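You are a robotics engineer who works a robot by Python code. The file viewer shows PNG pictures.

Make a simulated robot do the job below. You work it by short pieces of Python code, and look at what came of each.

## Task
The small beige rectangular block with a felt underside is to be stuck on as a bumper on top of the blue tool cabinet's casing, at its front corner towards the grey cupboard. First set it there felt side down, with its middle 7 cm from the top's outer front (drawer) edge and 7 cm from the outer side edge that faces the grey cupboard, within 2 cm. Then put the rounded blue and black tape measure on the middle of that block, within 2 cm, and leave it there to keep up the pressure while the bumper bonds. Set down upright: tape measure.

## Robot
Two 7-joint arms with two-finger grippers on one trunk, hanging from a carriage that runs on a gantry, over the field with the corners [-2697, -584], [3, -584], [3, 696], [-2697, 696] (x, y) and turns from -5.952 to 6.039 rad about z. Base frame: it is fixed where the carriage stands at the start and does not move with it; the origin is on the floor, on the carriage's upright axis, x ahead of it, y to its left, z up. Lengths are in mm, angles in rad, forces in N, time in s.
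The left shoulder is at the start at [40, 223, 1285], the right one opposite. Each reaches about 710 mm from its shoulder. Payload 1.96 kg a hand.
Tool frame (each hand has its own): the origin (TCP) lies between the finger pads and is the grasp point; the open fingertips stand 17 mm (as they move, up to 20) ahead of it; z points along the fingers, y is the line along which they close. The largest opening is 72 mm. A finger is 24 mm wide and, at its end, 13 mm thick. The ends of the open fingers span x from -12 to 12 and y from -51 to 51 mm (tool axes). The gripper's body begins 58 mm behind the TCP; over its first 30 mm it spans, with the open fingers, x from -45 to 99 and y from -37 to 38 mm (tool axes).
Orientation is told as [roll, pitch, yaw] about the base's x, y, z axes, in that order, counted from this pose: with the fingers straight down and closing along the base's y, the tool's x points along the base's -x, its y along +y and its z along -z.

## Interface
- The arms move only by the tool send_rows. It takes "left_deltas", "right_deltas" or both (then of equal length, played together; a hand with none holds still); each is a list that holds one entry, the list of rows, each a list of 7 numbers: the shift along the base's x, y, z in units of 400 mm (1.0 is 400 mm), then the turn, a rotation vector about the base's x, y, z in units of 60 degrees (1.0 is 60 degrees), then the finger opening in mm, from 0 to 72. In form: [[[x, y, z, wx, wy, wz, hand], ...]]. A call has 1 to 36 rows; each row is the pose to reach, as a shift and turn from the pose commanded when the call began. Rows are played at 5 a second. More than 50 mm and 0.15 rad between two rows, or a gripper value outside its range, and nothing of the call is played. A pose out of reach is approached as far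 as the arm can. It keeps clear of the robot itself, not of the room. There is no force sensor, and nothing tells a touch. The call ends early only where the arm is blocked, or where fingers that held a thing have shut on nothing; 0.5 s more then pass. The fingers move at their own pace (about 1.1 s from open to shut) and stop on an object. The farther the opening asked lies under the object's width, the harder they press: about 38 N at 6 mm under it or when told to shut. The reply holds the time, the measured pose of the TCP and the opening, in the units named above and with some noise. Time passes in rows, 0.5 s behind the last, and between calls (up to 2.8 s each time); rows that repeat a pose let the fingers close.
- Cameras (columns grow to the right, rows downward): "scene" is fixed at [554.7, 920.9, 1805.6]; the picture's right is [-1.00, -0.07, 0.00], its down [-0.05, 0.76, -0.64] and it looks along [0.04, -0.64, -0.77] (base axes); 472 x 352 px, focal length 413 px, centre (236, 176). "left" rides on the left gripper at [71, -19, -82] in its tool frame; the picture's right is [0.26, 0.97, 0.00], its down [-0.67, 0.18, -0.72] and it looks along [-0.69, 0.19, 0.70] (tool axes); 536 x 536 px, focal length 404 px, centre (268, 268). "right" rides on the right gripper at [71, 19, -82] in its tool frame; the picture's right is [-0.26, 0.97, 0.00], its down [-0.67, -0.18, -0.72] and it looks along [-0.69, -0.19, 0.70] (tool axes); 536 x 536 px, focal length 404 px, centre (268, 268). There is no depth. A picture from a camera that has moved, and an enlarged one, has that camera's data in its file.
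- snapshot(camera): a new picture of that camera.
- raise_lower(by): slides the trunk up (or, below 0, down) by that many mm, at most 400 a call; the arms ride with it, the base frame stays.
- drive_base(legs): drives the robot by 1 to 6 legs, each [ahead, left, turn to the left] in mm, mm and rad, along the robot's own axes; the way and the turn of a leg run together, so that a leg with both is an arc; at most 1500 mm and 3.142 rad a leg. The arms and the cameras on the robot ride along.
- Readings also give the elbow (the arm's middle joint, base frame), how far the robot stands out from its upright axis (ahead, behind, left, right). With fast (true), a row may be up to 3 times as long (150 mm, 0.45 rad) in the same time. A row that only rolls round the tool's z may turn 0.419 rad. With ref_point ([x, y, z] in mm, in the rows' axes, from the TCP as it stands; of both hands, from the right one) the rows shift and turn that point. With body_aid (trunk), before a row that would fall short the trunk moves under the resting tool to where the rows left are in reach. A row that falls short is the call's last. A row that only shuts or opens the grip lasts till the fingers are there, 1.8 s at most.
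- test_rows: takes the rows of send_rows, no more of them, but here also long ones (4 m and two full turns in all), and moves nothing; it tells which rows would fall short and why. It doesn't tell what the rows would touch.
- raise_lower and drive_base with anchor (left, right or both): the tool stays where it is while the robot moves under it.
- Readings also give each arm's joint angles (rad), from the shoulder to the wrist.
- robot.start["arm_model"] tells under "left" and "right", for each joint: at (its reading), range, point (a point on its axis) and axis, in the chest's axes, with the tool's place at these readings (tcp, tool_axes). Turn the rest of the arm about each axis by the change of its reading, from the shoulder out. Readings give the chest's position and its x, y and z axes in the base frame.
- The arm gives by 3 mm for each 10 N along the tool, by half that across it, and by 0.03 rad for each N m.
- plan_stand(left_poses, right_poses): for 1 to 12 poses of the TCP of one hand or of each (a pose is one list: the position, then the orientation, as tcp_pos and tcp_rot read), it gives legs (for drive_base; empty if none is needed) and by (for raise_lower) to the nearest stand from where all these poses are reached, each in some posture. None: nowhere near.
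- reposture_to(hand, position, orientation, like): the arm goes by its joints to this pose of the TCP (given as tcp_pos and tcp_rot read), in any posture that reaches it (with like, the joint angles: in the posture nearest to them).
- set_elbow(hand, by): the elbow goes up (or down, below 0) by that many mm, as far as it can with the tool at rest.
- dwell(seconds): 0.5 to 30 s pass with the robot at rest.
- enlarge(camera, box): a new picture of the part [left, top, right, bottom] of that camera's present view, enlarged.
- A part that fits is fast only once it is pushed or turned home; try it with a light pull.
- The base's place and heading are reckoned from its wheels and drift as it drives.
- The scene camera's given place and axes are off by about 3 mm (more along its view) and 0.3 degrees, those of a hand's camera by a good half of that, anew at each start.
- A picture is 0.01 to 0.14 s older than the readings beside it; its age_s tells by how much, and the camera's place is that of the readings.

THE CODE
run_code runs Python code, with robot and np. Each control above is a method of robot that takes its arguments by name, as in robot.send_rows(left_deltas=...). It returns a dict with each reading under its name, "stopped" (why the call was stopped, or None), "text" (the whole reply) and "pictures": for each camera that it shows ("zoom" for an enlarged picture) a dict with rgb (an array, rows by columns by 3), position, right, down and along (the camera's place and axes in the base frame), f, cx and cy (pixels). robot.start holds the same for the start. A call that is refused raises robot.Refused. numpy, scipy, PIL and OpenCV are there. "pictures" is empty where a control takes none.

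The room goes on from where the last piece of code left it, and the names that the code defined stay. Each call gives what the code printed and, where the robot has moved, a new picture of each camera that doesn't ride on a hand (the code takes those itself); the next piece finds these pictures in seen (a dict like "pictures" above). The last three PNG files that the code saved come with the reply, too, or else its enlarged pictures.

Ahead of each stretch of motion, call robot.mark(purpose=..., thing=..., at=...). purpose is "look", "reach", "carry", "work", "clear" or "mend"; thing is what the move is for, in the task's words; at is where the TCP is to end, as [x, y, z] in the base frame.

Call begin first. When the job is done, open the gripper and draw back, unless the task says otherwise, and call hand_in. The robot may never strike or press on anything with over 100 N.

Request:
begin()

```text
The code runs in /workdir/runs/start0.
clock: 0.0
left_tcp_pos: [374.5, 247.6, 1205.9]
left_tcp_rot: [0.0, 0.0, 0.0]
left_grip_width: 72.1
left_joint angles: [2.843, 0.017, -0.079, 1.937, -0.009, -0.906, -0.073]
left_elbow: [142.3, 230.2, 1523.6]
right_tcp_pos: [310.6, -20.8, 1262.2]
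right_tcp_rot: [0.001, -0.001, -0.001]
right_grip_width: 71.8
right_joint angles: [2.681, 0.066, 1.091, 1.765, 0.92, -1.012, 0.199]
right_elbow: [168.7, -214.4, 1514.9]
trunk travel left (down, up): [-608.0, 232.0]
robot x, y, heading: [-0.1, -3.5, 0.001]
stands out: [420.0, 94.0, 300.0, 287.0]
chest position: [0.1, 0.1, 1284.7]
chest axes: [[1.0, 0.0, 0.0], [0.0, 1.0, 0.0], [0.0, 0.0, 1.0]]
at 0 s; pictures: scene
```

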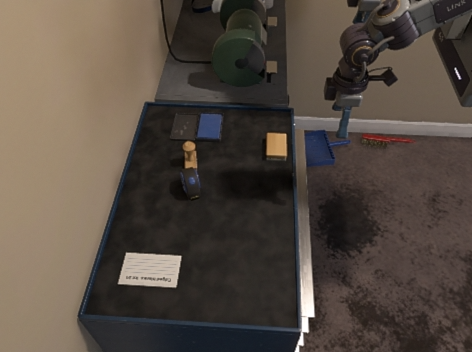

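```python
from PIL import Image
import os
print(robot.start.keys())
print(robot.start['text'] if 'text' in robot.start else '')
def save(p,name,scale=1):
    im=Image.fromarray(p['rgb'])
    if scale!=1: im=im.resize((im.width*scale,im.height*scale),Image.LANCZOS)
    im.save(name)
def info(p):
    return {k:(np.round(v,4).tolist() if not isinstance(v,str) else v) for k,v in p.items() if k!='rgb'}
S0=robot.snapshot(camera='scene')['pictures']['scene']
L0=robot.snapshot(camera='left')['pictures']['left']
R0=robot.snapshot(camera='right')['pictures']['right']
for p in (S0,L0,R0): print(info(p))
save(S0,'s0.png',3);save(L0,'l0.png',2);save(R0,'r0.png',2)
print(robot.start['arm_model'])
```

```text
dict_keys(['stopped', 'text', 'clock', 'left_tcp_pos', 'left_tcp_rot', 'left_grip_width', 'left_joint angles', 'left_elbow', 'right_tcp_pos', 'right_tcp_rot', 'right_grip_width', 'right_joint angles', 'right_elbow', 'trunk travel left (down, up)', 'robot x, y, heading', 'stands out', 'chest position', 'chest axes', 'pictures', 'arm_model'])
clock: 0.0
left_tcp_pos: [374.5, 247.6, 1205.9]
left_tcp_rot: [0.0, 0.0, 0.0]
left_grip_width: 72.1
left_joint angles: [2.843, 0.017, -0.079, 1.937, -0.009, -0.906, -0.073]
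left_elbow: [142.3, 230.2, 1523.6]
right_tcp_pos: [310.6, -20.8, 1262.2]
right_tcp_rot: [0.001, -0.001, -0.001]
right_grip_width: 71.8
right_joint angles: [2.681, 0.066, 1.091, 1.765, 0.92, -1.012, 0.199]
right_elbow: [168.7, -214.4, 1514.9]
trunk travel left (down, up): [-608.0, 232.0]
robot x, y, heading: [-0.1, -3.5, 0.001]
stands out: [420.0, 94.0, 300.0, 287.0]
chest position: [0.1, 0.1, 1284.7]
chest axes: [[1.0, 0.0, 0.0], [0.0, 1.0, 0.0], [0.0, 0.0, 1.0]]
{'position': [554.7, 920.9, 1805.6], 'right': [-0.9976, -0.0693, 0.0], 'down': [-0.0531, 0.7648, -0.6421], 'along': [0.0445, -0.6405, -0.7667], 'f': 413.3, 'cx': 236.0, 'cy': 176.0, 'age_s': 0.026}
{'position': [303.5, 229.8, 1288.2], 'right': [-0.2631, 0.9648, 0.0019], 'down': [0.6743, 0.1825, 0.7155], 'along': [0.69, 0.1895, -0.6986], 'f': 404.0, 'cx': 268.0, 'cy': 268.0, 'age_s': 0.02}
{'position': [238.4, -2.0, 1344.0], 'right': [0.2621, 0.965, 0.0004], 'down': [0.6745, -0.1835, 0.715], 'along': [0.6901, -0.1871, -0.6991], 'f': 404.0, 'cx': 268.0, 'cy': 268.0, 'age_s': 0.044}
{'left': {'at': [2.84366, 0.01833, -0.07784, 1.93697, -0.00873, -0.90635, -0.07295], 'range': [[-1.15192, 2.96706], [-0.40143, 2.56563], [-2.56563, 2.56563], [0.03491, 2.51327], [-1.46608, 1.46608], [-2.00713, 2.00713], [-3.00197, 3.00197]], 'point': [[40.0, 157.9, 0.0], [40.0, 222.7, 0.0], [62.9, 224.1, 74.7], [142.9, 229.6, 240.9], [320.0, 244.3, 137.0], [374.5, 248.3, 94.2], [374.5, 248.3, 39.2]], 'axis': [[0.0, -1.0, 0.0], [-0.956, 0.0, 0.2935], [-0.2934, -0.0183, -0.9558], [-0.0797, 0.9968, 0.0054], [0.615, 0.0449, 0.7872], [0.0729, -0.9973, -0.0001], [0.0, -0.0001, 1.0]], 'slides': [False, False, False, False, False, False, False], 'tcp': [374.5, 248.3, -78.8], 'tool_axes': [[-1.0, 0.0, 0.0], [0.0, 1.0, 0.0001], [0.0, 0.0001, -1.0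]]}, 'right': {'at': [2.68152, 0.06597, 1.09153, 1.76383, 0.91996, -1.01212, 0.19932], 'range': [[-1.15192, 2.96706], [-0.40143, 2.56563], [-2.56563, 2.56563], [0.03491, 2.51327], [-1.46608, 1.46608], [-2.00713, 2.00713], [-3.00197, 3.00197]], 'point': [[40.0, -157.9, 0.0], [40.0, -222.7, 0.0], [74.6, -227.8, 69.9], [167.6, -215.3, 228.8], [252.6, -32.5, 186.8], [310.3, -20.8, 150.1], [310.4, -20.8, 95.1]], 'axis': [[0.0, -1.0, 0.0], [0.896, 0.0, -0.444], [0.443, -0.0659, 0.8941], [-0.7816, 0.4601, 0.4212], [-0.5191, -0.1052, -0.8482], [0.1983, -0.9801, 0.0002], [0.0005, -0.0001, -1.0]], 'slides': [False, False, False, False, False, False, False], 'tcp': [310.4, -20.9, -22.9], 'tool_axes': [[-1.0, -0.0003, -0.0005], [-0.0003, 1.0, -0.0001], [0.0005, -0.0001, -1.0]]}}
at 0 s; pictures: s0.png, l0.png, r0.png
```

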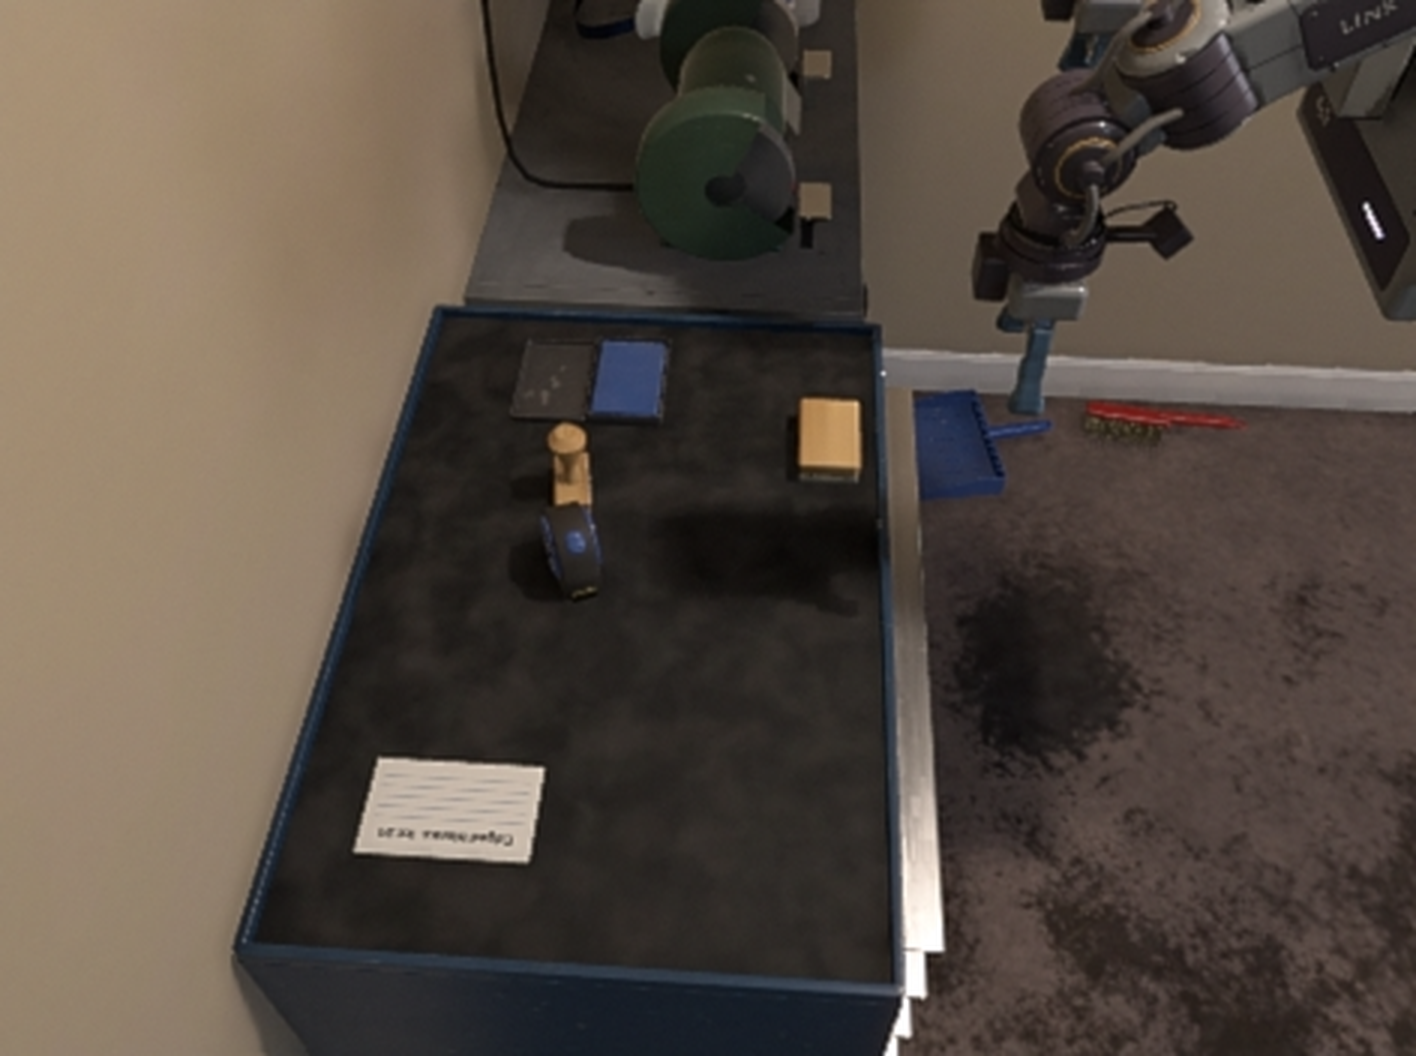

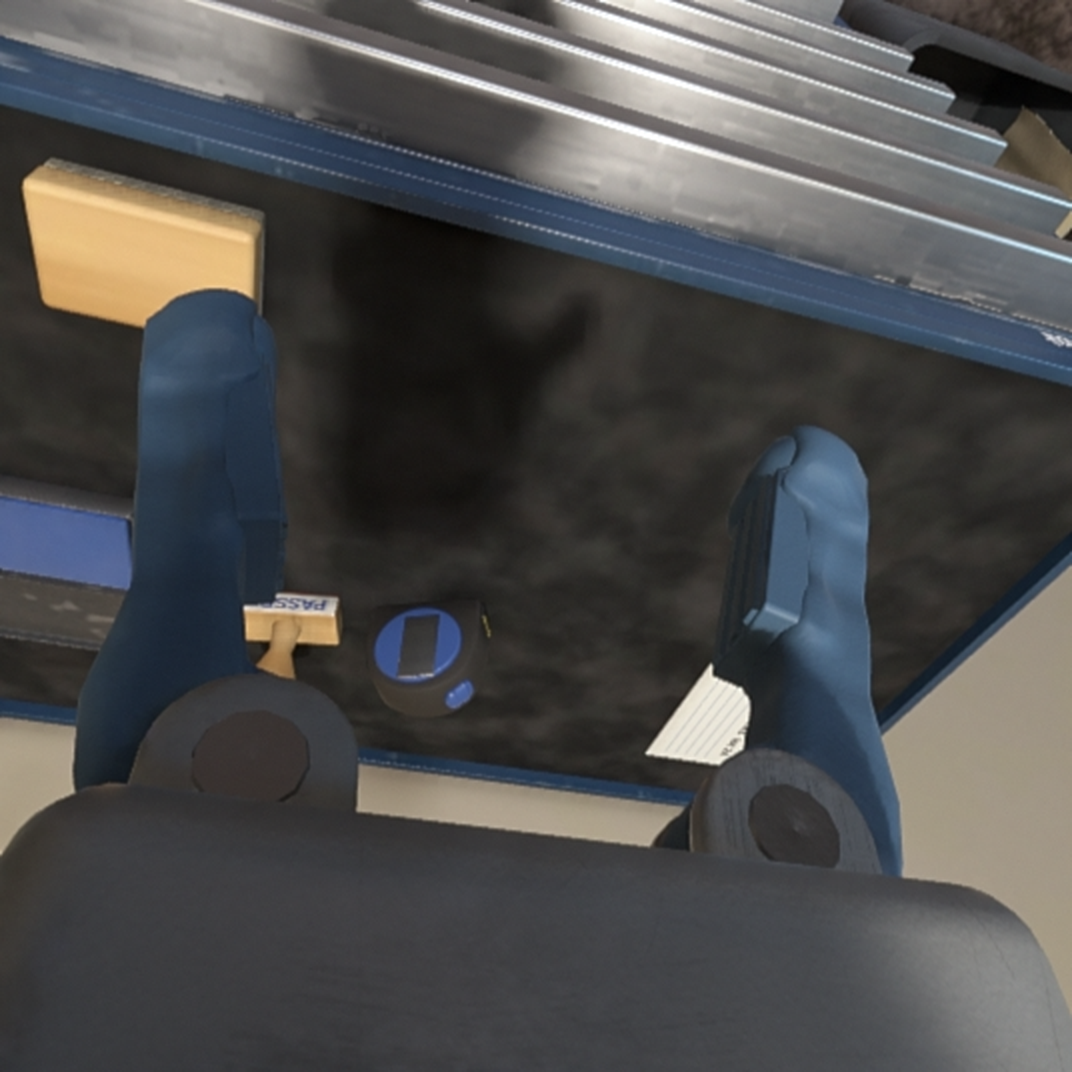

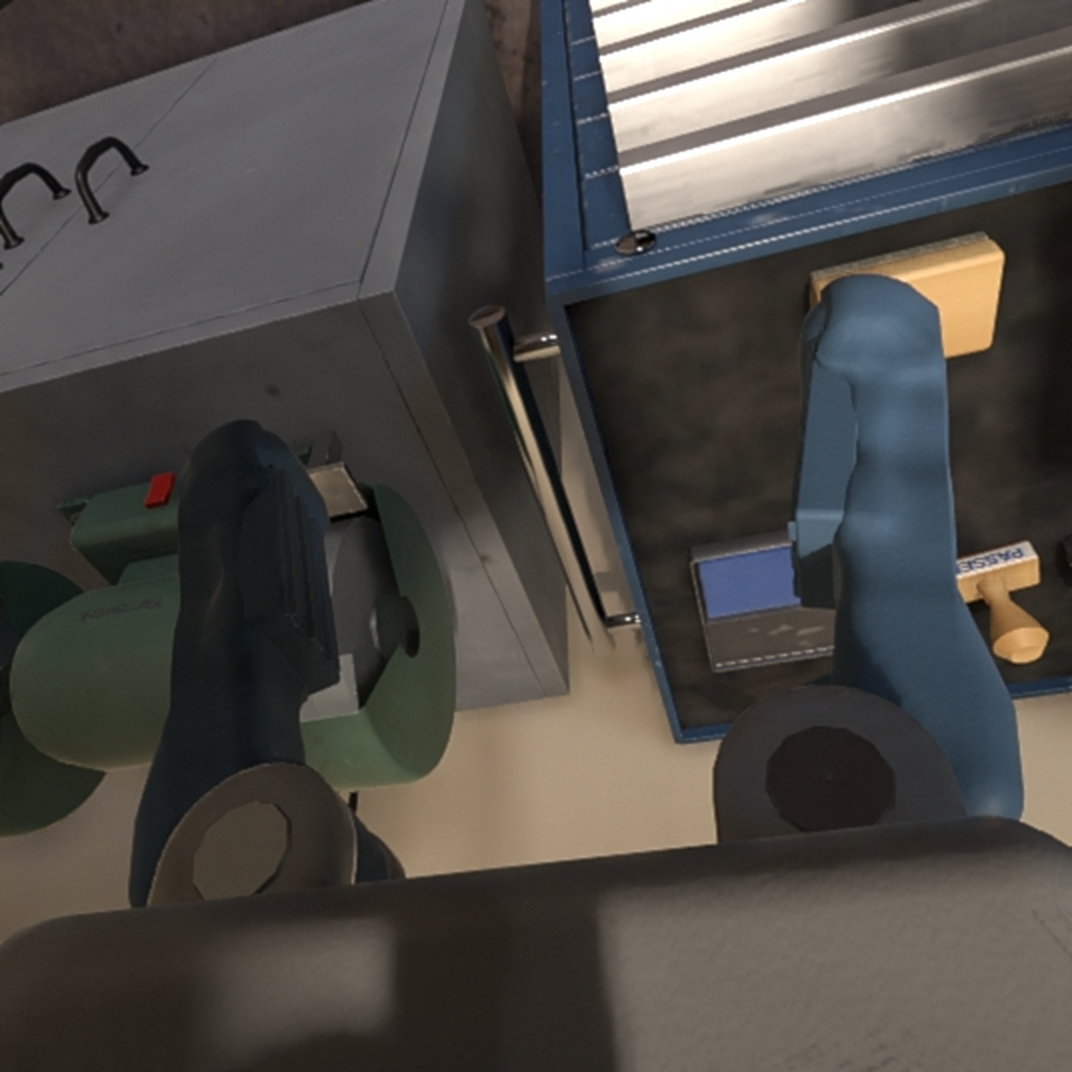

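```python
def zoom(cam,box,name=None):
    p=robot.enlarge(camera=cam,box=box)['pictures']['zoom']
    print(name,p['rgb'].shape,info(p))
    if name: save(p,name)
    return p
Z1=zoom('scene',[240,95,320,175],'z1.png')
Z2=zoom('right',[250,100,350,200],'z2.png')
Z3=zoom('left',[0,60,150,210],'z3.png')
```

```text
z1.png (352, 472, 3) {'position': [554.7, 920.9, 1805.6], 'right': [-0.9976, -0.0693, 0.0], 'down': [-0.0531, 0.7648, -0.6421], 'along': [0.0445, -0.6405, -0.7667], 'f': 1818.5, 'cx': 42.4, 'cy': 356.4, 'age_s': 0.026}
z2.png (536, 536, 3) {'position': [238.4, -2.0, 1344.0], 'right': [0.2621, 0.965, 0.0004], 'down': [0.6745, -0.1835, 0.715], 'along': [0.6901, -0.1871, -0.6991], 'f': 2165.7, 'cx': 96.5, 'cy': 900.5, 'age_s': 0.044}
z3.png (536, 536, 3) {'position': [303.5, 229.8, 1288.2], 'right': [-0.2631, 0.9648, 0.0019], 'down': [0.6743, 0.1825, 0.7155], 'along': [0.69, 0.1895, -0.6986], 'f': 1443.8, 'cx': 957.7, 'cy': 743.3, 'age_s': 0.02}
at 0 s; pictures: z1.png, z2.png, z3.png
```

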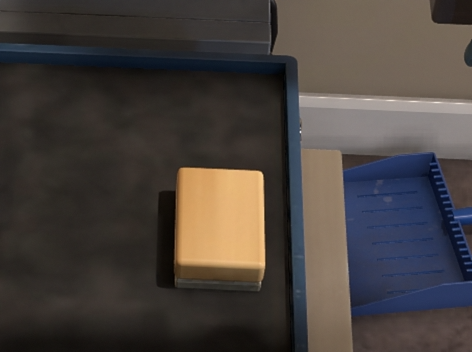

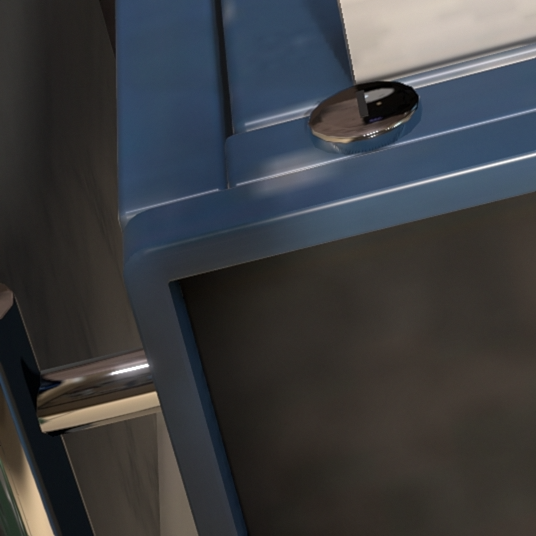

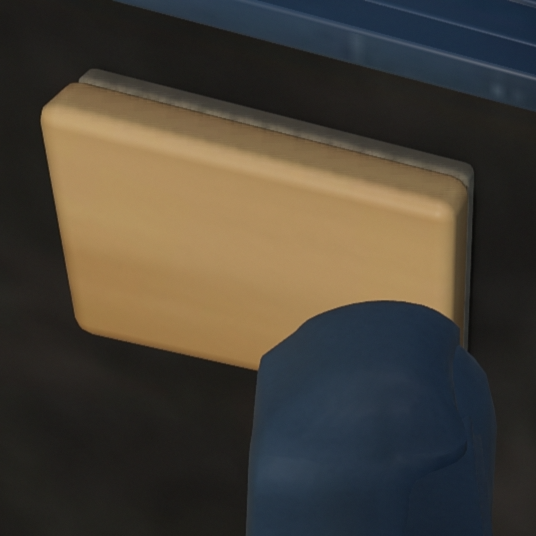

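```python
def ray(p,u,v):
    d=np.array(p['along'])+np.array(p['right'])*(u-p['cx'])/p['f']+np.array(p['down'])*(v-p['cy'])/p['f']
    return np.array(p['position'],float),d/np.linalg.norm(d)
def tri(*obs):
    A=np.zeros((3,3));b=np.zeros(3);rs=[]
    for p,u,v in obs:
        o,d=ray(p,u,v);M=np.eye(3)-np.outer(d,d);A+=M;b+=M@o;rs.append((o,M))
    X=np.linalg.solve(A,b)
    return np.round(X,1),[round(float(np.linalg.norm(M@(X-o))),1) for o,M in rs]
def onz(p,u,v,z):
    o,d=ray(p,u,v);return np.round(o+d*(z-o[2])/d[2],1)
def proj(p,X):
    r=np.array(X,float)-np.array(p['position']);a=r@np.array(p['along'])
    return np.array([p['cx']+p['f']*(r@np.array(p['right']))/a,p['cy']+p['f']*(r@np.array(p['down']))/a])
print('inner rim corner',tri((Z1,285,63),(Z2,169,281)))
print('outer rim corner',tri((Z1,297,56),(Z2,125,260)))
print('block top front -y',tri((Z1,263,171),(Z3,43,115)))
print('block top front +y',tri((Z1,264,265),(Z3,450,218)))
print('block top back -y',tri((Z1,179,168),(Z3,80,328)))
Z4=zoom('scene',[160,135,220,210],'z4.png')
Z5=zoom('left',[165,280,265,380],'z5.png')
Z6=zoom('right',[390,95,520,225],'z6.png')
```

```text
inner rim corner (array([451.1, -46.5, 972. ]), [4.4, 4.4])
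outer rim corner (array([443.2, -53. , 973.7]), [3.9, 3.9])
block top front -y (array([471. ,  80.4, 991.6]), [2.6, 2.6])
block top front +y (array([471.1, 161.7, 992.1]), [2.0, 2.0])
block top back -y (array([524.3,  77.5, 987.3]), [3.0, 3.0])
z4.png (352, 472, 3) {'position': [554.7, 920.9, 1805.6], 'right': [-0.9976, -0.0693, 0.0], 'down': [-0.0531, 0.7648, -0.6421], 'along': [0.0445, -0.6405, -0.7667], 'f': 1939.8, 'cx': 451.9, 'cy': 192.4, 'age_s': 0.026}
z5.png (536, 536, 3) {'position': [303.5, 229.8, 1288.2], 'right': [-0.2631, 0.9648, 0.0019], 'down': [0.6743, 0.1825, 0.7155], 'along': [0.69, 0.1895, -0.6986], 'f': 2165.7, 'cx': 552.1, 'cy': -64.3, 'age_s': 0.02}
z6.png (536, 536, 3) {'position': [238.4, -2.0, 1344.0], 'right': [0.2621, 0.965, 0.0004], 'down': [0.6745, -0.1835, 0.715], 'along': [0.6901, -0.1871, -0.6991], 'f': 1665.9, 'cx': -503.0, 'cy': 713.3, 'age_s': 0.044}
at 0 s; pictures: z4.png, z5.png, z6.png
```

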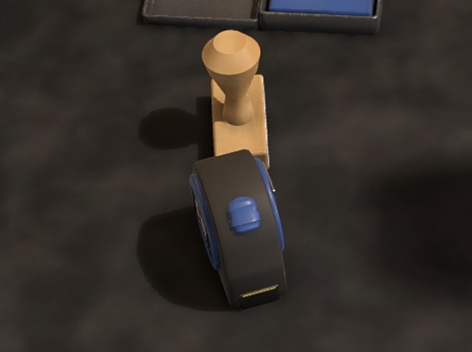

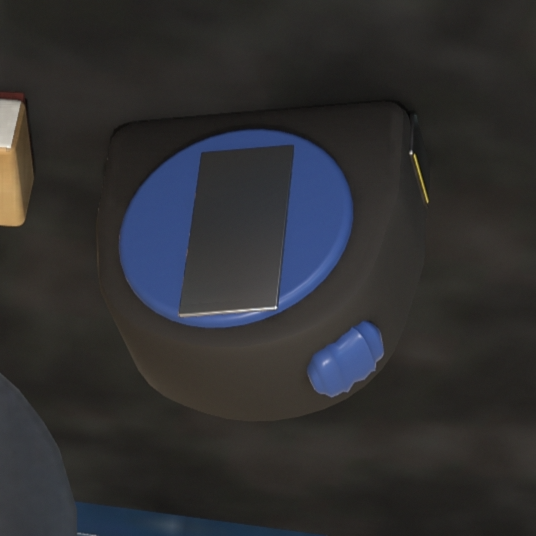

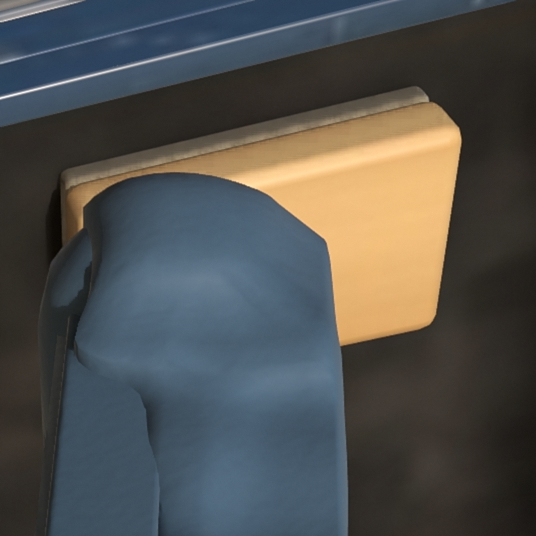

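```python
print('felt bottom front +y',tri((Z1,261,290),(Z3,472,163),(Z6,422,87)))
print('felt bottom front +y LR',tri((Z3,472,163),(Z6,422,87)))
print('felt bottom front -y LR',tri((Z3,87,68),(Z6,62,171)))
print('top front +y',tri((Z1,264,265),(Z3,450,218),(Z6,460,135)))
print('top front +y LR',tri((Z3,450,218),(Z6,460,135)))
print('top back +y',tri((Z1,176,262),(Z6,434,323)))
print('tape button',tri((Z4,243,214),(Z5,347,362)))
print('tape yellow a',tri((Z4,277,287),(Z5,412,153)))
print('tape yellow b',tri((Z4,241,296),(Z5,427,203)))
print('clip top +y',tri((Z4,274,190),(Z5,277,308)))
Z7=zoom('scene',[130,90,200,150],'z7.png')
Z8=zoom('right',[310,260,440,390],'z8.png')
Z9=zoom('scene',[170,160,212,205],'z9.png')
```

```text
felt bottom front +y (array([469. , 160.6, 966.7]), [3.9, 1.3, 3.3])
felt bottom front +y LR (array([468.2, 161.8, 964.8]), [1.5, 1.5])
felt bottom front -y LR (array([469.6,  79.9, 962.3]), [1.7, 1.7])
top front +y (array([469.9, 160.9, 989.6]), [3.6, 1.8, 3.6])
top front +y LR (array([470.1, 162.3, 986.5]), [2.0, 2.0])
top back +y (array([522.3, 160.6, 988.1]), [4.3, 4.3])
tape button (array([ 706.4,  292.4, 1024.5]), [1.6, 1.6])
tape yellow a (array([690.9, 301.6, 975.9]), [1.3, 1.3])
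tape yellow b (array([709.2, 309.1, 975.7]), [1.6, 1.6])
clip top +y (array([ 692.6,  274.1, 1023. ]), [1.9, 1.9])
z7.png (352, 472, 3) {'position': [554.7, 920.9, 1805.6], 'right': [-0.9976, -0.0693, 0.0], 'down': [-0.0531, 0.7648, -0.6421], 'along': [0.0445, -0.6405, -0.7667], 'f': 2424.7, 'cx': 652.5, 'cy': 504.5, 'age_s': 0.026}
z8.png (536, 536, 3) {'position': [238.4, -2.0, 1344.0], 'right': [0.2621, 0.965, 0.0004], 'down': [0.6745, -0.1835, 0.715], 'along': [0.6901, -0.1871, -0.6991], 'f': 1665.9, 'cx': -173.2, 'cy': 33.0, 'age_s': 0.044}
z9.png (352, 472, 3) {'position': [554.7, 920.9, 1805.6], 'right': [-0.9976, -0.0693, 0.0], 'down': [-0.0531, 0.7648, -0.6421], 'along': [0.0445, -0.6405, -0.7667], 'f': 3232.9, 'cx': 588.0, 'cy': 125.2, 'age_s': 0.026}
at 0 s; pictures: z7.png, z8.png, z9.png
```

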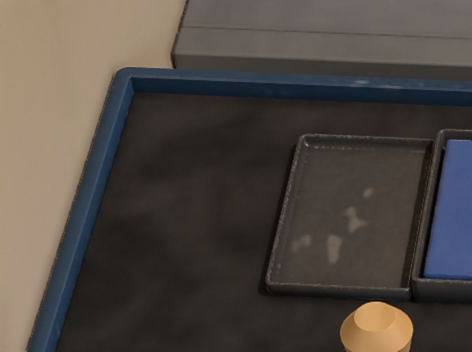

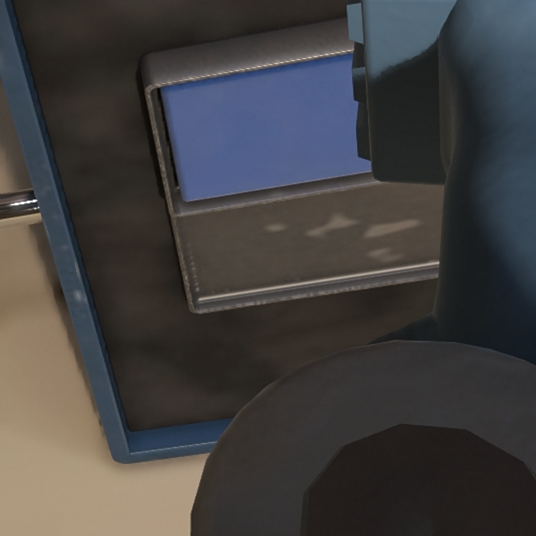

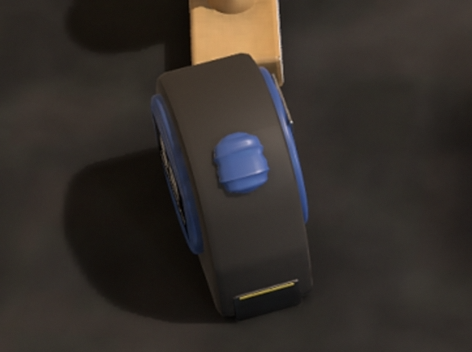

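```python
print('back corner inner top',tri((Z7,131,77),(Z8,130,454)))
print('back corner inner bottom',tri((Z7,134,92),(Z8,129,431)))
a=onz(Z5,125,123,964);b=onz(Z5,390,100,964);print(a,b,np.degrees(np.arctan2(*(b-a)[[1,0]])))
a=onz(Z5,180,315,1023);b=onz(Z5,277,308,1023);print(a,b,np.degrees(np.arctan2(*(b-a)[[1,0]])))
a=onz(Z9,294,283,976);b=onz(Z9,240,298,976);print(a,b,np.degrees(np.arctan2(*(b-a)[[1,0]])))
for uv in [(878,326),(436,307),(236,948),(902,991)]:
    print('cab',onz(S0,uv[0]/3,uv[1]/3,974))
print('front rim outer L',onz(L0,0,44,974),onz(L0,535,186,974))
print('wall',onz(S0,1200/3,405/3,0))
print('stamp top',tri((Z4,230,42),(R0,1024/2,647/2)))
print('grinder hub',tri((S0,722/3,190/3),(R0,412/2,627/2)))
print('cupboard corner',tri((S0,861/3,316/3),(R0,392/2,292/2)))
P=[[497,120,986,0,0,-1.571],[497,120,1080,0,0,-1.571],[513,17,986,0,0,-1.571],[712,273,1005,0,0,-1.22],[712,273,1100,0,0,-1.22],[513,17,1030,0,0,-1.571],[513,17,1150,0,0,-1.571]]
r=robot.plan_stand(left_poses=P);print(r)
```

```text
back corner inner top (array([895.1, -45.2, 972. ]), [2.8, 2.8])
back corner inner bottom (array([894.8, -44.5, 961.7]), [3.4, 3.4])
[710.7 237.4 964. ] [686.2 295.8 964. ] 112.75905034050483
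[ 698.   255.5 1023. ] [ 690.1  275.1 1023. ] 111.95245249194035
[692.6 300.4 976. ] [709.1 307.6 976. ] 23.574706201912747
cab [449.7 -52.  974. ]
cab [902.5 -50.1 974. ]
cab [898.  620.9 974. ]
cab [446.1 618.7 974. ]
front rim outer L [444.1  71.7 974. ] [444.9 524.4 974. ]
wall [-334.2 -989.7    0. ]
stamp top (array([ 725.2,  186. , 1038.3]), [5.0, 5.0])
grinder hub (array([ 615.2, -188.2, 1028.1]), [4.7, 4.7])
cupboard corner (array([ 456.2, -152.4,  898.1]), [3.7, 3.7])
{'stopped': None, 'text': 'legs: [[0.0, 150.0, 0.0], [0.0, 0.0, -1.047]]\nby: -100.0', 'legs': [[0.0, 150.0, 0.0], [0.0, 0.0, -1.047]], 'by': -100.0, 'pictures': {}}
at 0 s; pictures: scene
```

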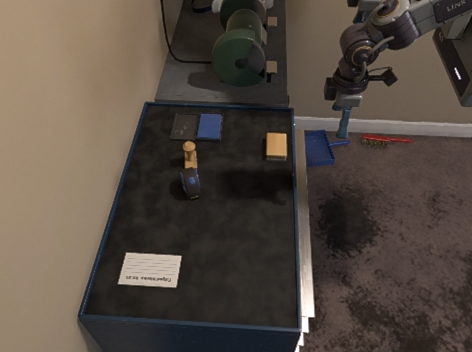

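```python
from scipy.spatial.transform import Rotation as Rot
from scipy.optimize import least_squares
AM=robot.start['arm_model']['left']
R_DOWN=np.diag([-1.,1,-1])
def toolR(rpy): return Rot.from_euler('xyz',rpy).as_matrix()@R_DOWN
def fk(q,m=AM):
    R=np.eye(3);t=np.zeros(3);el=None
    for i in range(7):
        p=np.array(m['point'][i]);a=np.array(m['axis'][i]);a=a/np.linalg.norm(a)
        if i==3: el=R@p+t
        Ri=Rot.from_rotvec(a*(q[i]-m['at'][i])).as_matrix()
        t=t+R@(p-Ri@p);R=R@Ri
    return R@np.array(m['tcp'])+t,R@np.array(m['tool_axes']).T,el
lo,hi=np.array(AM['range']).T
def ik(pose,base,q0):
    Rb=Rot.from_euler('z',base[3]).as_matrix();p=Rb.T@(np.array(pose[:3])-base[:3]);Rt=Rb.T@toolR(pose[3:])
    def f(q):
        x,R,_=fk(q);return np.r_[x-p,200*Rot.from_matrix(R@Rt.T).as_rotvec(),0.3*(q-q0)]
    s=least_squares(f,np.clip(q0,lo+.051,hi-.051),bounds=(lo+.05,hi-.05))
    return s.x,np.linalg.norm(s.fun[:6]),Rb@fk(s.x)[2]+base[:3]
P=[[497,120,1080,0,0,-1.571],[497,120,986,0,0,-1.571],[513,17,986,0,0,-1.571],[713,273,1100,0,0,-1.178],[713,273,1005,0,0,-1.178],[513,17,1030,0,0,-1.571],[513,17,1150,0,0,-1.571]]
for base in ([0,200,1285,-1.2],[0,260,1285,-1.2],[0,260,1285,-1.3],[0,230,1285,-1.1],[0,230,1200,-1.2]):
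    print(base);q=np.array(AM['at'])
    for p in P:
        q,e,el=ik(p,np.array(base,float),q);print('  ',np.round(q,2),round(e,1),np.round(el))
```

```text
[0, 200, 1285, -1.2]
   [ 2.67  0.34 -0.73  2.15 -0.09 -0.43 -1.12] 0.0 [ 365.  163. 1490.]
   [ 2.35  0.52 -0.59  2.04 -0.1  -0.19 -1.11] 0.0 [ 418.  136. 1421.]
   [ 2.19  0.42 -0.34  1.73 -0.05 -0.4  -0.88] 0.0 [ 404.   93. 1399.]
   [ 2.61  0.98 -1.02  1.03 -0.12 -1.04 -1.15] 0.0 [ 464.  256. 1386.]
   [ 2.25  1.16 -0.71  0.91 -0.12 -0.91 -1.15] 0.0 [ 481.  257. 1324.]
   [ 2.37  0.46 -0.31  1.79  0.1  -0.48 -0.96] 0.0 [ 402.  121. 1431.]
   [ 2.71  0.33 -0.4   1.82  0.15 -0.79 -0.98] 0.0 [ 355.  161. 1495.]
[0, 260, 1285, -1.2]
   [ 2.57  0.29 -0.57  2.02 -0.1  -0.5  -0.95] 0.0 [ 360.  193. 1479.]
   [ 2.25  0.41 -0.45  1.91 -0.12 -0.28 -0.93] 0.0 [ 401.  161. 1413.]
   [ 2.07  0.34 -0.26  1.51 -0.08 -0.54 -0.75] 0.0 [ 390.  126. 1379.]
   [ 2.46  0.91 -0.86  1.03 -0.15 -1.04 -1.01] 0.0 [ 463.  286. 1386.]
   [ 2.1   1.05 -0.57  0.91 -0.16 -0.91 -0.99] 0.0 [ 481.  284. 1323.]
   [ 2.23  0.36 -0.23  1.57  0.03 -0.61 -0.81] 0.0 [ 388.  145. 1412.]
   [ 2.54  0.27 -0.31  1.61  0.06 -0.88 -0.83] 0.0 [ 354.  181. 1476.]
[0, 260, 1285, -1.3]
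   [ 2.65  0.35 -0.71  2.08 -0.09 -0.46 -1.01] 0.0 [ 364.  183. 1485.]
   [ 2.33  0.53 -0.57  1.98 -0.1  -0.23 -0.99] 0.0 [ 410.  151. 1418.]
   [ 2.15  0.45 -0.34  1.61 -0.06 -0.48 -0.79] 0.0 [ 398.  113. 1389.]
   [ 2.65  0.97 -1.08  1.06 -0.15 -1.02 -1.05] 0.0 [ 465.  274. 1390.]
   [ 2.31  1.16 -0.78  0.95 -0.13 -0.89 -1.06] 0.0 [ 484.  273. 1328.]
   [ 2.32  0.46 -0.33  1.67  0.05 -0.55 -0.86] 0.0 [ 394.  134. 1421.]
   [ 2.64  0.34 -0.43  1.71  0.09 -0.84 -0.88] 0.0 [ 356.  173. 1485.]
[0, 230, 1285, -1.1]
   [ 2.55  0.24 -0.51  2.01 -0.11 -0.5  -0.97] 0.0 [ 357.  188. 1479.]
   [ 2.23  0.35 -0.41  1.91 -0.13 -0.28 -0.96] 0.0 [ 399.  157. 1413.]
   [ 2.07  0.27 -0.22  1.52 -0.08 -0.53 -0.77] 0.0 [ 389.  122. 1380.]
   [ 2.36  0.87 -0.74  0.98 -0.14 -1.07 -1.03] 0.0 [ 461.  282. 1380.]
   [ 1.99  0.99 -0.46  0.85 -0.16 -0.94 -1.  ] 0.0 [ 476.  281. 1316.]
   [ 2.22  0.3  -0.18  1.58  0.05 -0.6  -0.84] 0.0 [ 387.  142. 1412.]
   [ 2.53  0.23 -0.24  1.62  0.08 -0.88 -0.86] 0.0 [ 351.  178. 1476.]
[0, 230, 1200, -1.2]
   [ 2.85  0.17 -0.7   2.08 -0.08 -0.73 -1.04] 0.0 [ 314.  210. 1437.]
   [ 2.6   0.33 -0.63  2.08 -0.09 -0.43 -1.03] 0.0 [ 368.  176. 1395.]
   [ 2.4   0.3  -0.39  1.72 -0.06 -0.63 -0.82] 0.0 [ 371.  133. 1364.]
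   [ 2.69  0.83 -1.03  0.99 -0.08 -1.24 -1.11] 0.0 [ 446.  273. 1336.]
   [ 2.52  0.96 -0.91  1.03 -0.09 -1.02 -1.11] 0.0 [ 466.  271. 1297.]
   [ 2.53  0.3  -0.37  1.73  0.02 -0.74 -0.86] 0.0 [ 361.  154. 1387.]
   [ 2.76  0.2  -0.42  1.63  0.04 -1.09 -0.87] 0.0 [ 323.  187. 1426.]
at 0 s; pictures: none, as the robot has not moved
```

```python
th=-1.2;D=np.array([-3,240.])
M=np.array([[np.sin(th),np.cos(th)-1],[1-np.cos(th),np.sin(th)]])/th
al=np.linalg.solve(M,D);print(al)
e=Rot.from_euler('z',th).apply([374.5,248.3,1206])+[D[0],D[1],0]
robot.mark(purpose='reach',thing='small beige rectangular block',at=[float(round(v)) for v in e])
r=robot.drive_base(legs=[[float(al[0]),float(al[1]),th]]);print(r['text'])
L1=robot.snapshot(camera='left')['pictures']['left'];print(info(L1));save(L1,'l1.png',2)
```

```text
[-146.6310527   208.68421638]
clock: 3.5
left_tcp_pos: [364.9, -18.7, 1203.9]
left_tcp_rot: [-0.001, -0.001, -1.2]
left_grip_width: 72.1
left_joint angles: [2.843, 0.017, -0.079, 1.937, -0.009, -0.906, -0.073]
left_elbow: [265.8, 192.9, 1525.1]
right_tcp_pos: [91.3, -56.6, 1261.8]
right_tcp_rot: [0.0, 0.001, -1.201]
right_grip_width: 71.8
right_joint angles: [2.681, 0.066, 1.091, 1.765, 0.92, -1.012, 0.199]
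right_elbow: [-142.1, 6.3, 1514.3]
trunk travel left (down, up): [-608.0, 232.0]
robot x, y, heading: [-2.4, 240.9, -1.201]
stands out: [419.0, 94.0, 300.0, 287.0]
chest position: [-2.6, 240.8, 1284.7]
chest axes: [[0.3622, -0.9321, -0.0001], [0.9321, 0.3622, 0.0001], [0.0, -0.0001, 1.0]]
{'position': [320.7, 41.9, 1287.8], 'right': [0.8044, 0.5941, 0.0002], 'down': [0.4149, -0.562, 0.7156], 'along': [0.4252, -0.5755, -0.6985], 'f': 404.0, 'cx': 268.0, 'cy': 268.0, 'age_s': 0.046}
at 4 s; pictures: scene, l1.png
```

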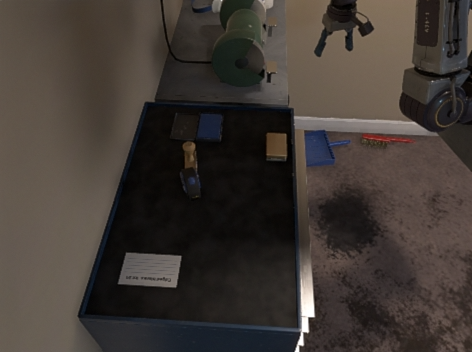

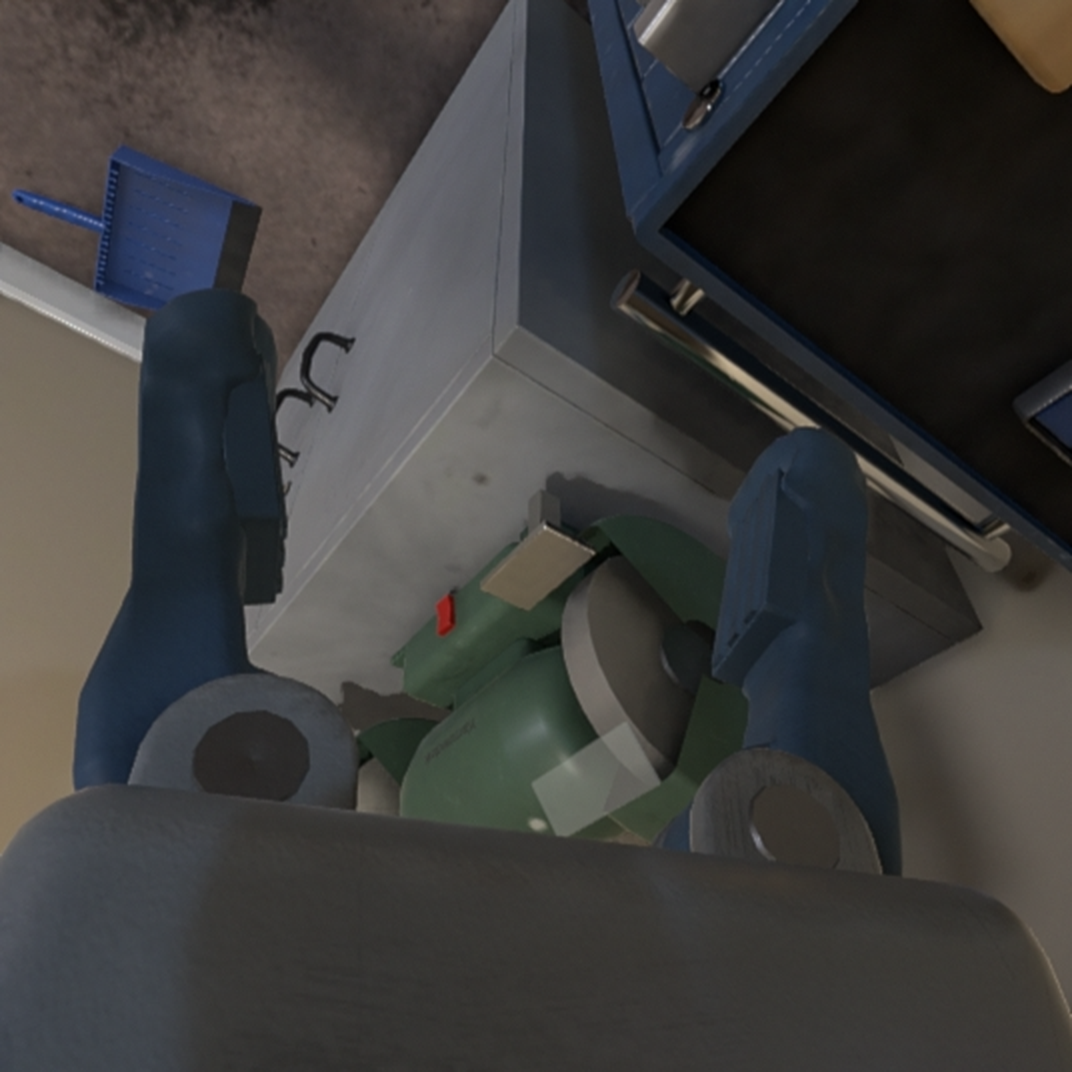

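```python
A1=zoom('left',[285,65,385,165],'a1.png')
A2=zoom('left',[446,0,536,90],'a2.png')
print(onz(L1,660/2,231/2,972), onz(L1,1057/2,90/2,987))
print(robot.test_rows(left_deltas=[[[348/400,292/400,-199/400,0,0,0,72]]])['text'])
print(robot.test_rows(left_deltas=[[[132/400,139/400,-140/400,0,0,-0.371/1.0472,72]]])['text'])
ps=[robot.snapshot(camera='left') for i in range(8)]
print(ps[0].keys())
print(np.array([p['pictures']['left']['position'] for p in ps]))
```

```text
a1.png (536, 536, 3) {'position': [320.7, 41.9, 1287.8], 'right': [0.8044, 0.5941, 0.0002], 'down': [0.4149, -0.562, 0.7156], 'along': [0.4252, -0.5755, -0.6985], 'f': 2165.7, 'cx': -91.1, 'cy': 1088.1, 'age_s': 0.046}
a2.png (536, 536, 3) {'position': [320.7, 41.9, 1287.8], 'right': [0.8044, 0.5941, 0.0002], 'down': [0.4149, -0.562, 0.7156], 'along': [0.4252, -0.5755, -0.6985], 'f': 2406.3, 'cx': -1060.1, 'cy': 1596.1, 'age_s': 0.046}
[448.5 -46.8 972. ] [517.4  74.3 987. ]
every row is in reach
every row is in reach
dict_keys(['stopped', 'text', 'taken', 'pictures'])
[[ 320.7   41.9 1287.8]
 [ 320.7   41.9 1287.8]
 [ 320.7   41.9 1287.8]
 [ 320.7   41.9 1287.8]
 [ 320.7   41.9 1287.8]
 [ 320.7   41.9 1287.8]
 [ 320.7   41.9 1287.8]
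 [ 320.7   41.9 1287.8]]
at 4 s; pictures: scene, a1.png, a2.png
```

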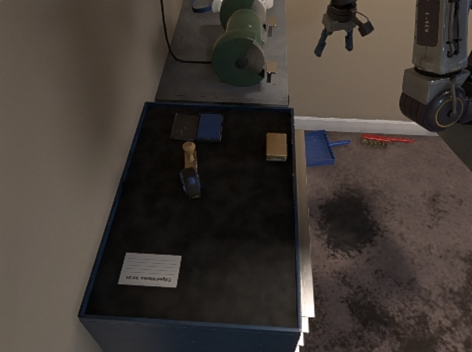

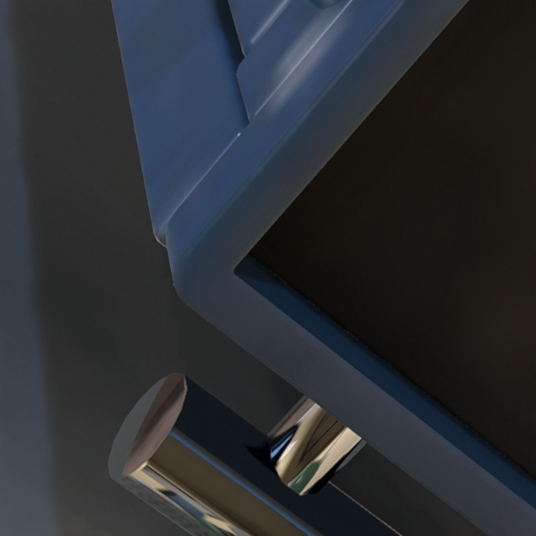

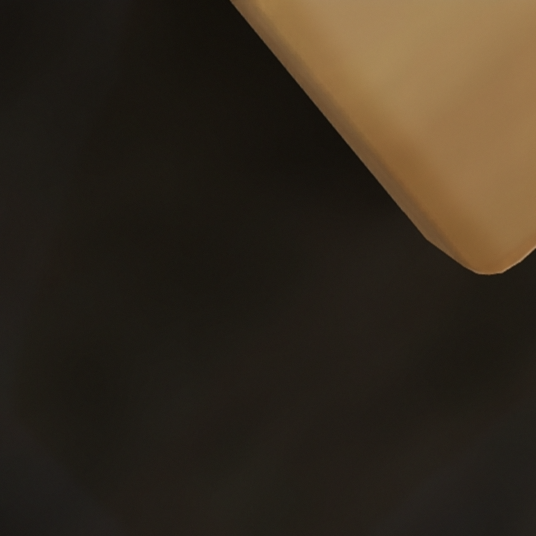

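```python
cmd={'p':np.array([364.5,-18.6,1205.5]),'yaw':-1.2,'g':72.}
def bez(C,t):
    C=[np.array(c,float) for c in C]
    while len(C)>1: C=[(1-t)*a+t*b for a,b in zip(C[:-1],C[1:])]
    return C[0]
def mkrows(ctrl,yaw=None,g=None,n=None,speed=130):
    yaw=cmd['yaw'] if yaw is None else yaw; g=cmd['g'] if g is None else g
    C=[cmd['p']]+list(ctrl);pts=np.array([bez(C,t) for t in np.linspace(0,1,201)])
    s=np.r_[0,np.cumsum(np.linalg.norm(np.diff(pts,axis=0),axis=1))]
    n=n or max(3,int(np.ceil(s[-1]/speed*5)));rows=[]
    for i in range(1,n+1):
        u=i/n;u=u*u*(3-2*u)
        p=np.array([np.interp(u*s[-1],s,pts[:,k]) for k in range(3)])
        rows.append([*map(float,(p-cmd['p'])/400),0.,0.,float((yaw-cmd['yaw'])*u/(np.pi/3)),float(cmd['g']+(g-cmd['g'])*u)])
    return rows,yaw,g
def go(ctrl,yaw=None,g=None,n=None,speed=130,gstep=False):
    rows,yaw,g=mkrows(ctrl,yaw,g,n,speed)
    if gstep:
        for r_ in rows: r_[6]=float(g)
    t=robot.test_rows(left_deltas=[rows])['text']
    if 'every row is in reach' not in t: print(t);raise RuntimeError('reach')
    r=robot.send_rows(left_deltas=[rows])
    cmd.update(p=np.array(ctrl[-1],float),yaw=yaw,g=g)
    print(r['stopped'],r['clock'],r['left_tcp_pos'],r['left_tcp_rot'],r['left_grip_width'],r['left_joint angles'],r['chest position'])
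    if r['stopped']: print(r['text']);raise RuntimeError('stopped')
    return r
def grip(g,n=1):
    r=robot.send_rows(left_deltas=[[[0,0,0,0,0,0,float(g)]]*n]);cmd['g']=g
    print(r['stopped'],r['clock'],r['left_tcp_pos'],r['left_tcp_rot'],r['left_grip_width']);return r
def snap(cam,name=None,s=2):
    p=robot.snapshot(camera=cam)['pictures'][cam]
    if name: save(p,name,s)
    return p
robot.mark(purpose='reach',thing='small beige rectangular block',at=[494,118,1035])
r=go([[440,75,1180],[494,118,1120],[494,118,1035]],yaw=-np.pi/2,g=64,gstep=True)
L2=snap('left','l2.png');print(info(L2))
B0=zoom('scene',[235,75,325,175],'b0.png')
```

```text
None 6.2 [495.7, 117.6, 1035.7] [-0.003, -0.003, -1.568] 64.0 [2.456, 0.374, -0.564, 2.021, -0.11, -0.358, -0.988] [-2.5, 240.9, 1284.7]
{'position': [475.0, 190.0, 1117.1], 'right': [0.9641, 0.2651, -0.0035], 'down': [0.1875, -0.6719, 0.7166], 'along': [0.1876, -0.6915, -0.6975], 'f': 404.0, 'cx': 268.0, 'cy': 268.0, 'age_s': 0.051}
b0.png (352, 472, 3) {'position': [554.7, 920.9, 1805.6], 'right': [-0.9976, -0.0693, 0.0], 'down': [-0.0531, 0.7648, -0.6421], 'along': [0.0445, -0.6405, -0.7667], 'f': 1454.8, 'cx': 81.1, 'cy': 355.5, 'age_s': 0.023}
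at 6 s; pictures: scene, l2.png, b0.png
```

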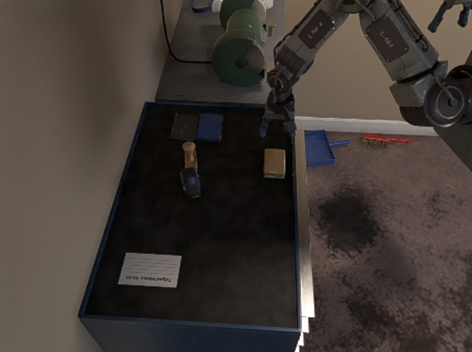

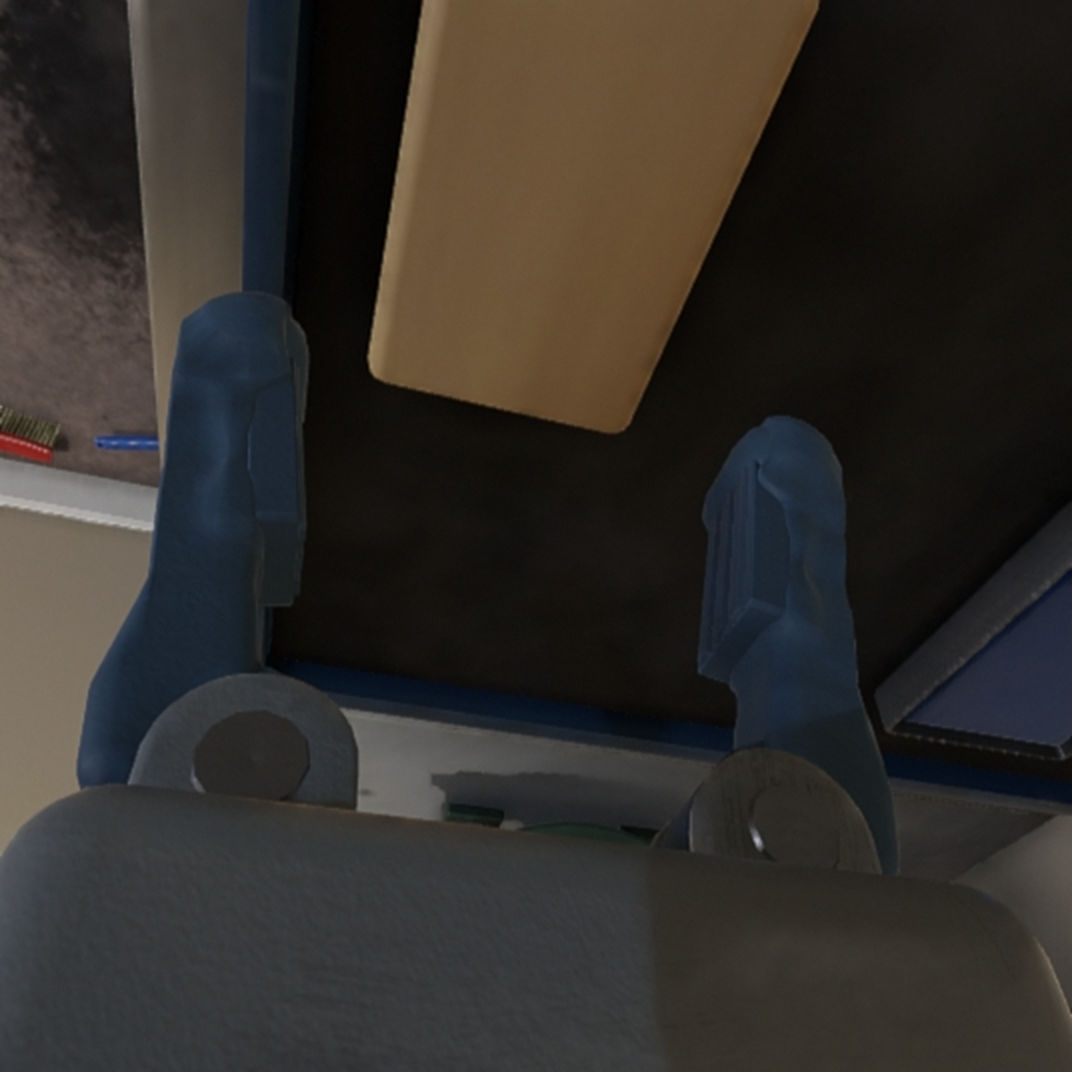

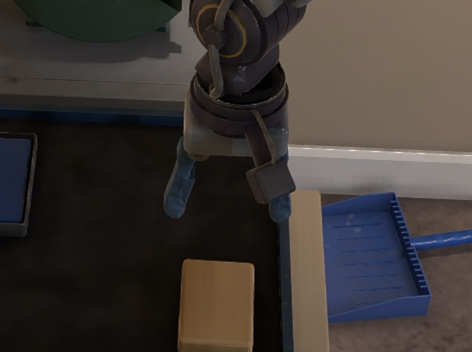

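```python
for z in (985,988):
    print(z,[onz(L2,u/2,v/2,z).tolist() for u,v in [(368,362),(420,2),(385,383),(612,432),(633,422),(817,10)]])
print('rim',[onz(L2,u/2,v/2,972).tolist() for u,v in [(247,10),(243,280),(298,10),(283,280),(330,695),(720,752),(900,780)]])
print('rim bottom',[onz(L2,u/2,v/2,962).tolist() for u,v in [(313,10),(294,280),(300,662),(720,726)]])
B1=zoom('scene',[240,115,320,185],'b1.png')
L2b=snap('left');print(np.abs(L2b['rgb'].astype(int)-L2['rgb']).mean())
im=(255*(L2b['rgb']/255.)**0.6).astype(np.uint8);Image.fromarray(im).resize((1072,1072),Image.LANCZOS).save('l2b.png')
S2=snap('scene','s2.png',3)
```

```text
985 [[466.7, 96.6, 985.0], [466.6, 157.8, 985.0], [470.5, 92.6, 985.0], [517.5, 93.0, 985.0], [520.8, 96.6, 985.0], [520.4, 171.6, 985.0]]
988 [[466.9, 98.7, 988.0], [466.8, 158.5, 988.0], [470.6, 94.8, 988.0], [516.5, 95.2, 988.0], [519.7, 98.7, 988.0], [519.4, 172.1, 988.0]]
rim [[440.1, 146.5, 972.0], [440.2, 99.7, 972.0], [447.7, 148.6, 972.0], [447.7, 101.8, 972.0], [469.4, -42.8, 972.0], [605.9, -42.2, 972.0], [679.0, -43.0, 972.0]]
rim bottom [[448.3, 146.4, 962.0], [448.0, 96.3, 962.0], [457.8, -41.8, 962.0], [607.1, -41.0, 962.0]]
b1.png (352, 472, 3) {'position': [554.7, 920.9, 1805.6], 'right': [-0.9976, -0.0693, 0.0], 'down': [-0.0531, 0.7648, -0.6421], 'along': [0.0445, -0.6405, -0.7667], 'f': 2078.3, 'cx': 14.7, 'cy': 306.7, 'age_s': 0.023}
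14.554754214004603
at 6 s; pictures: b1.png, l2b.png, s2.png
```

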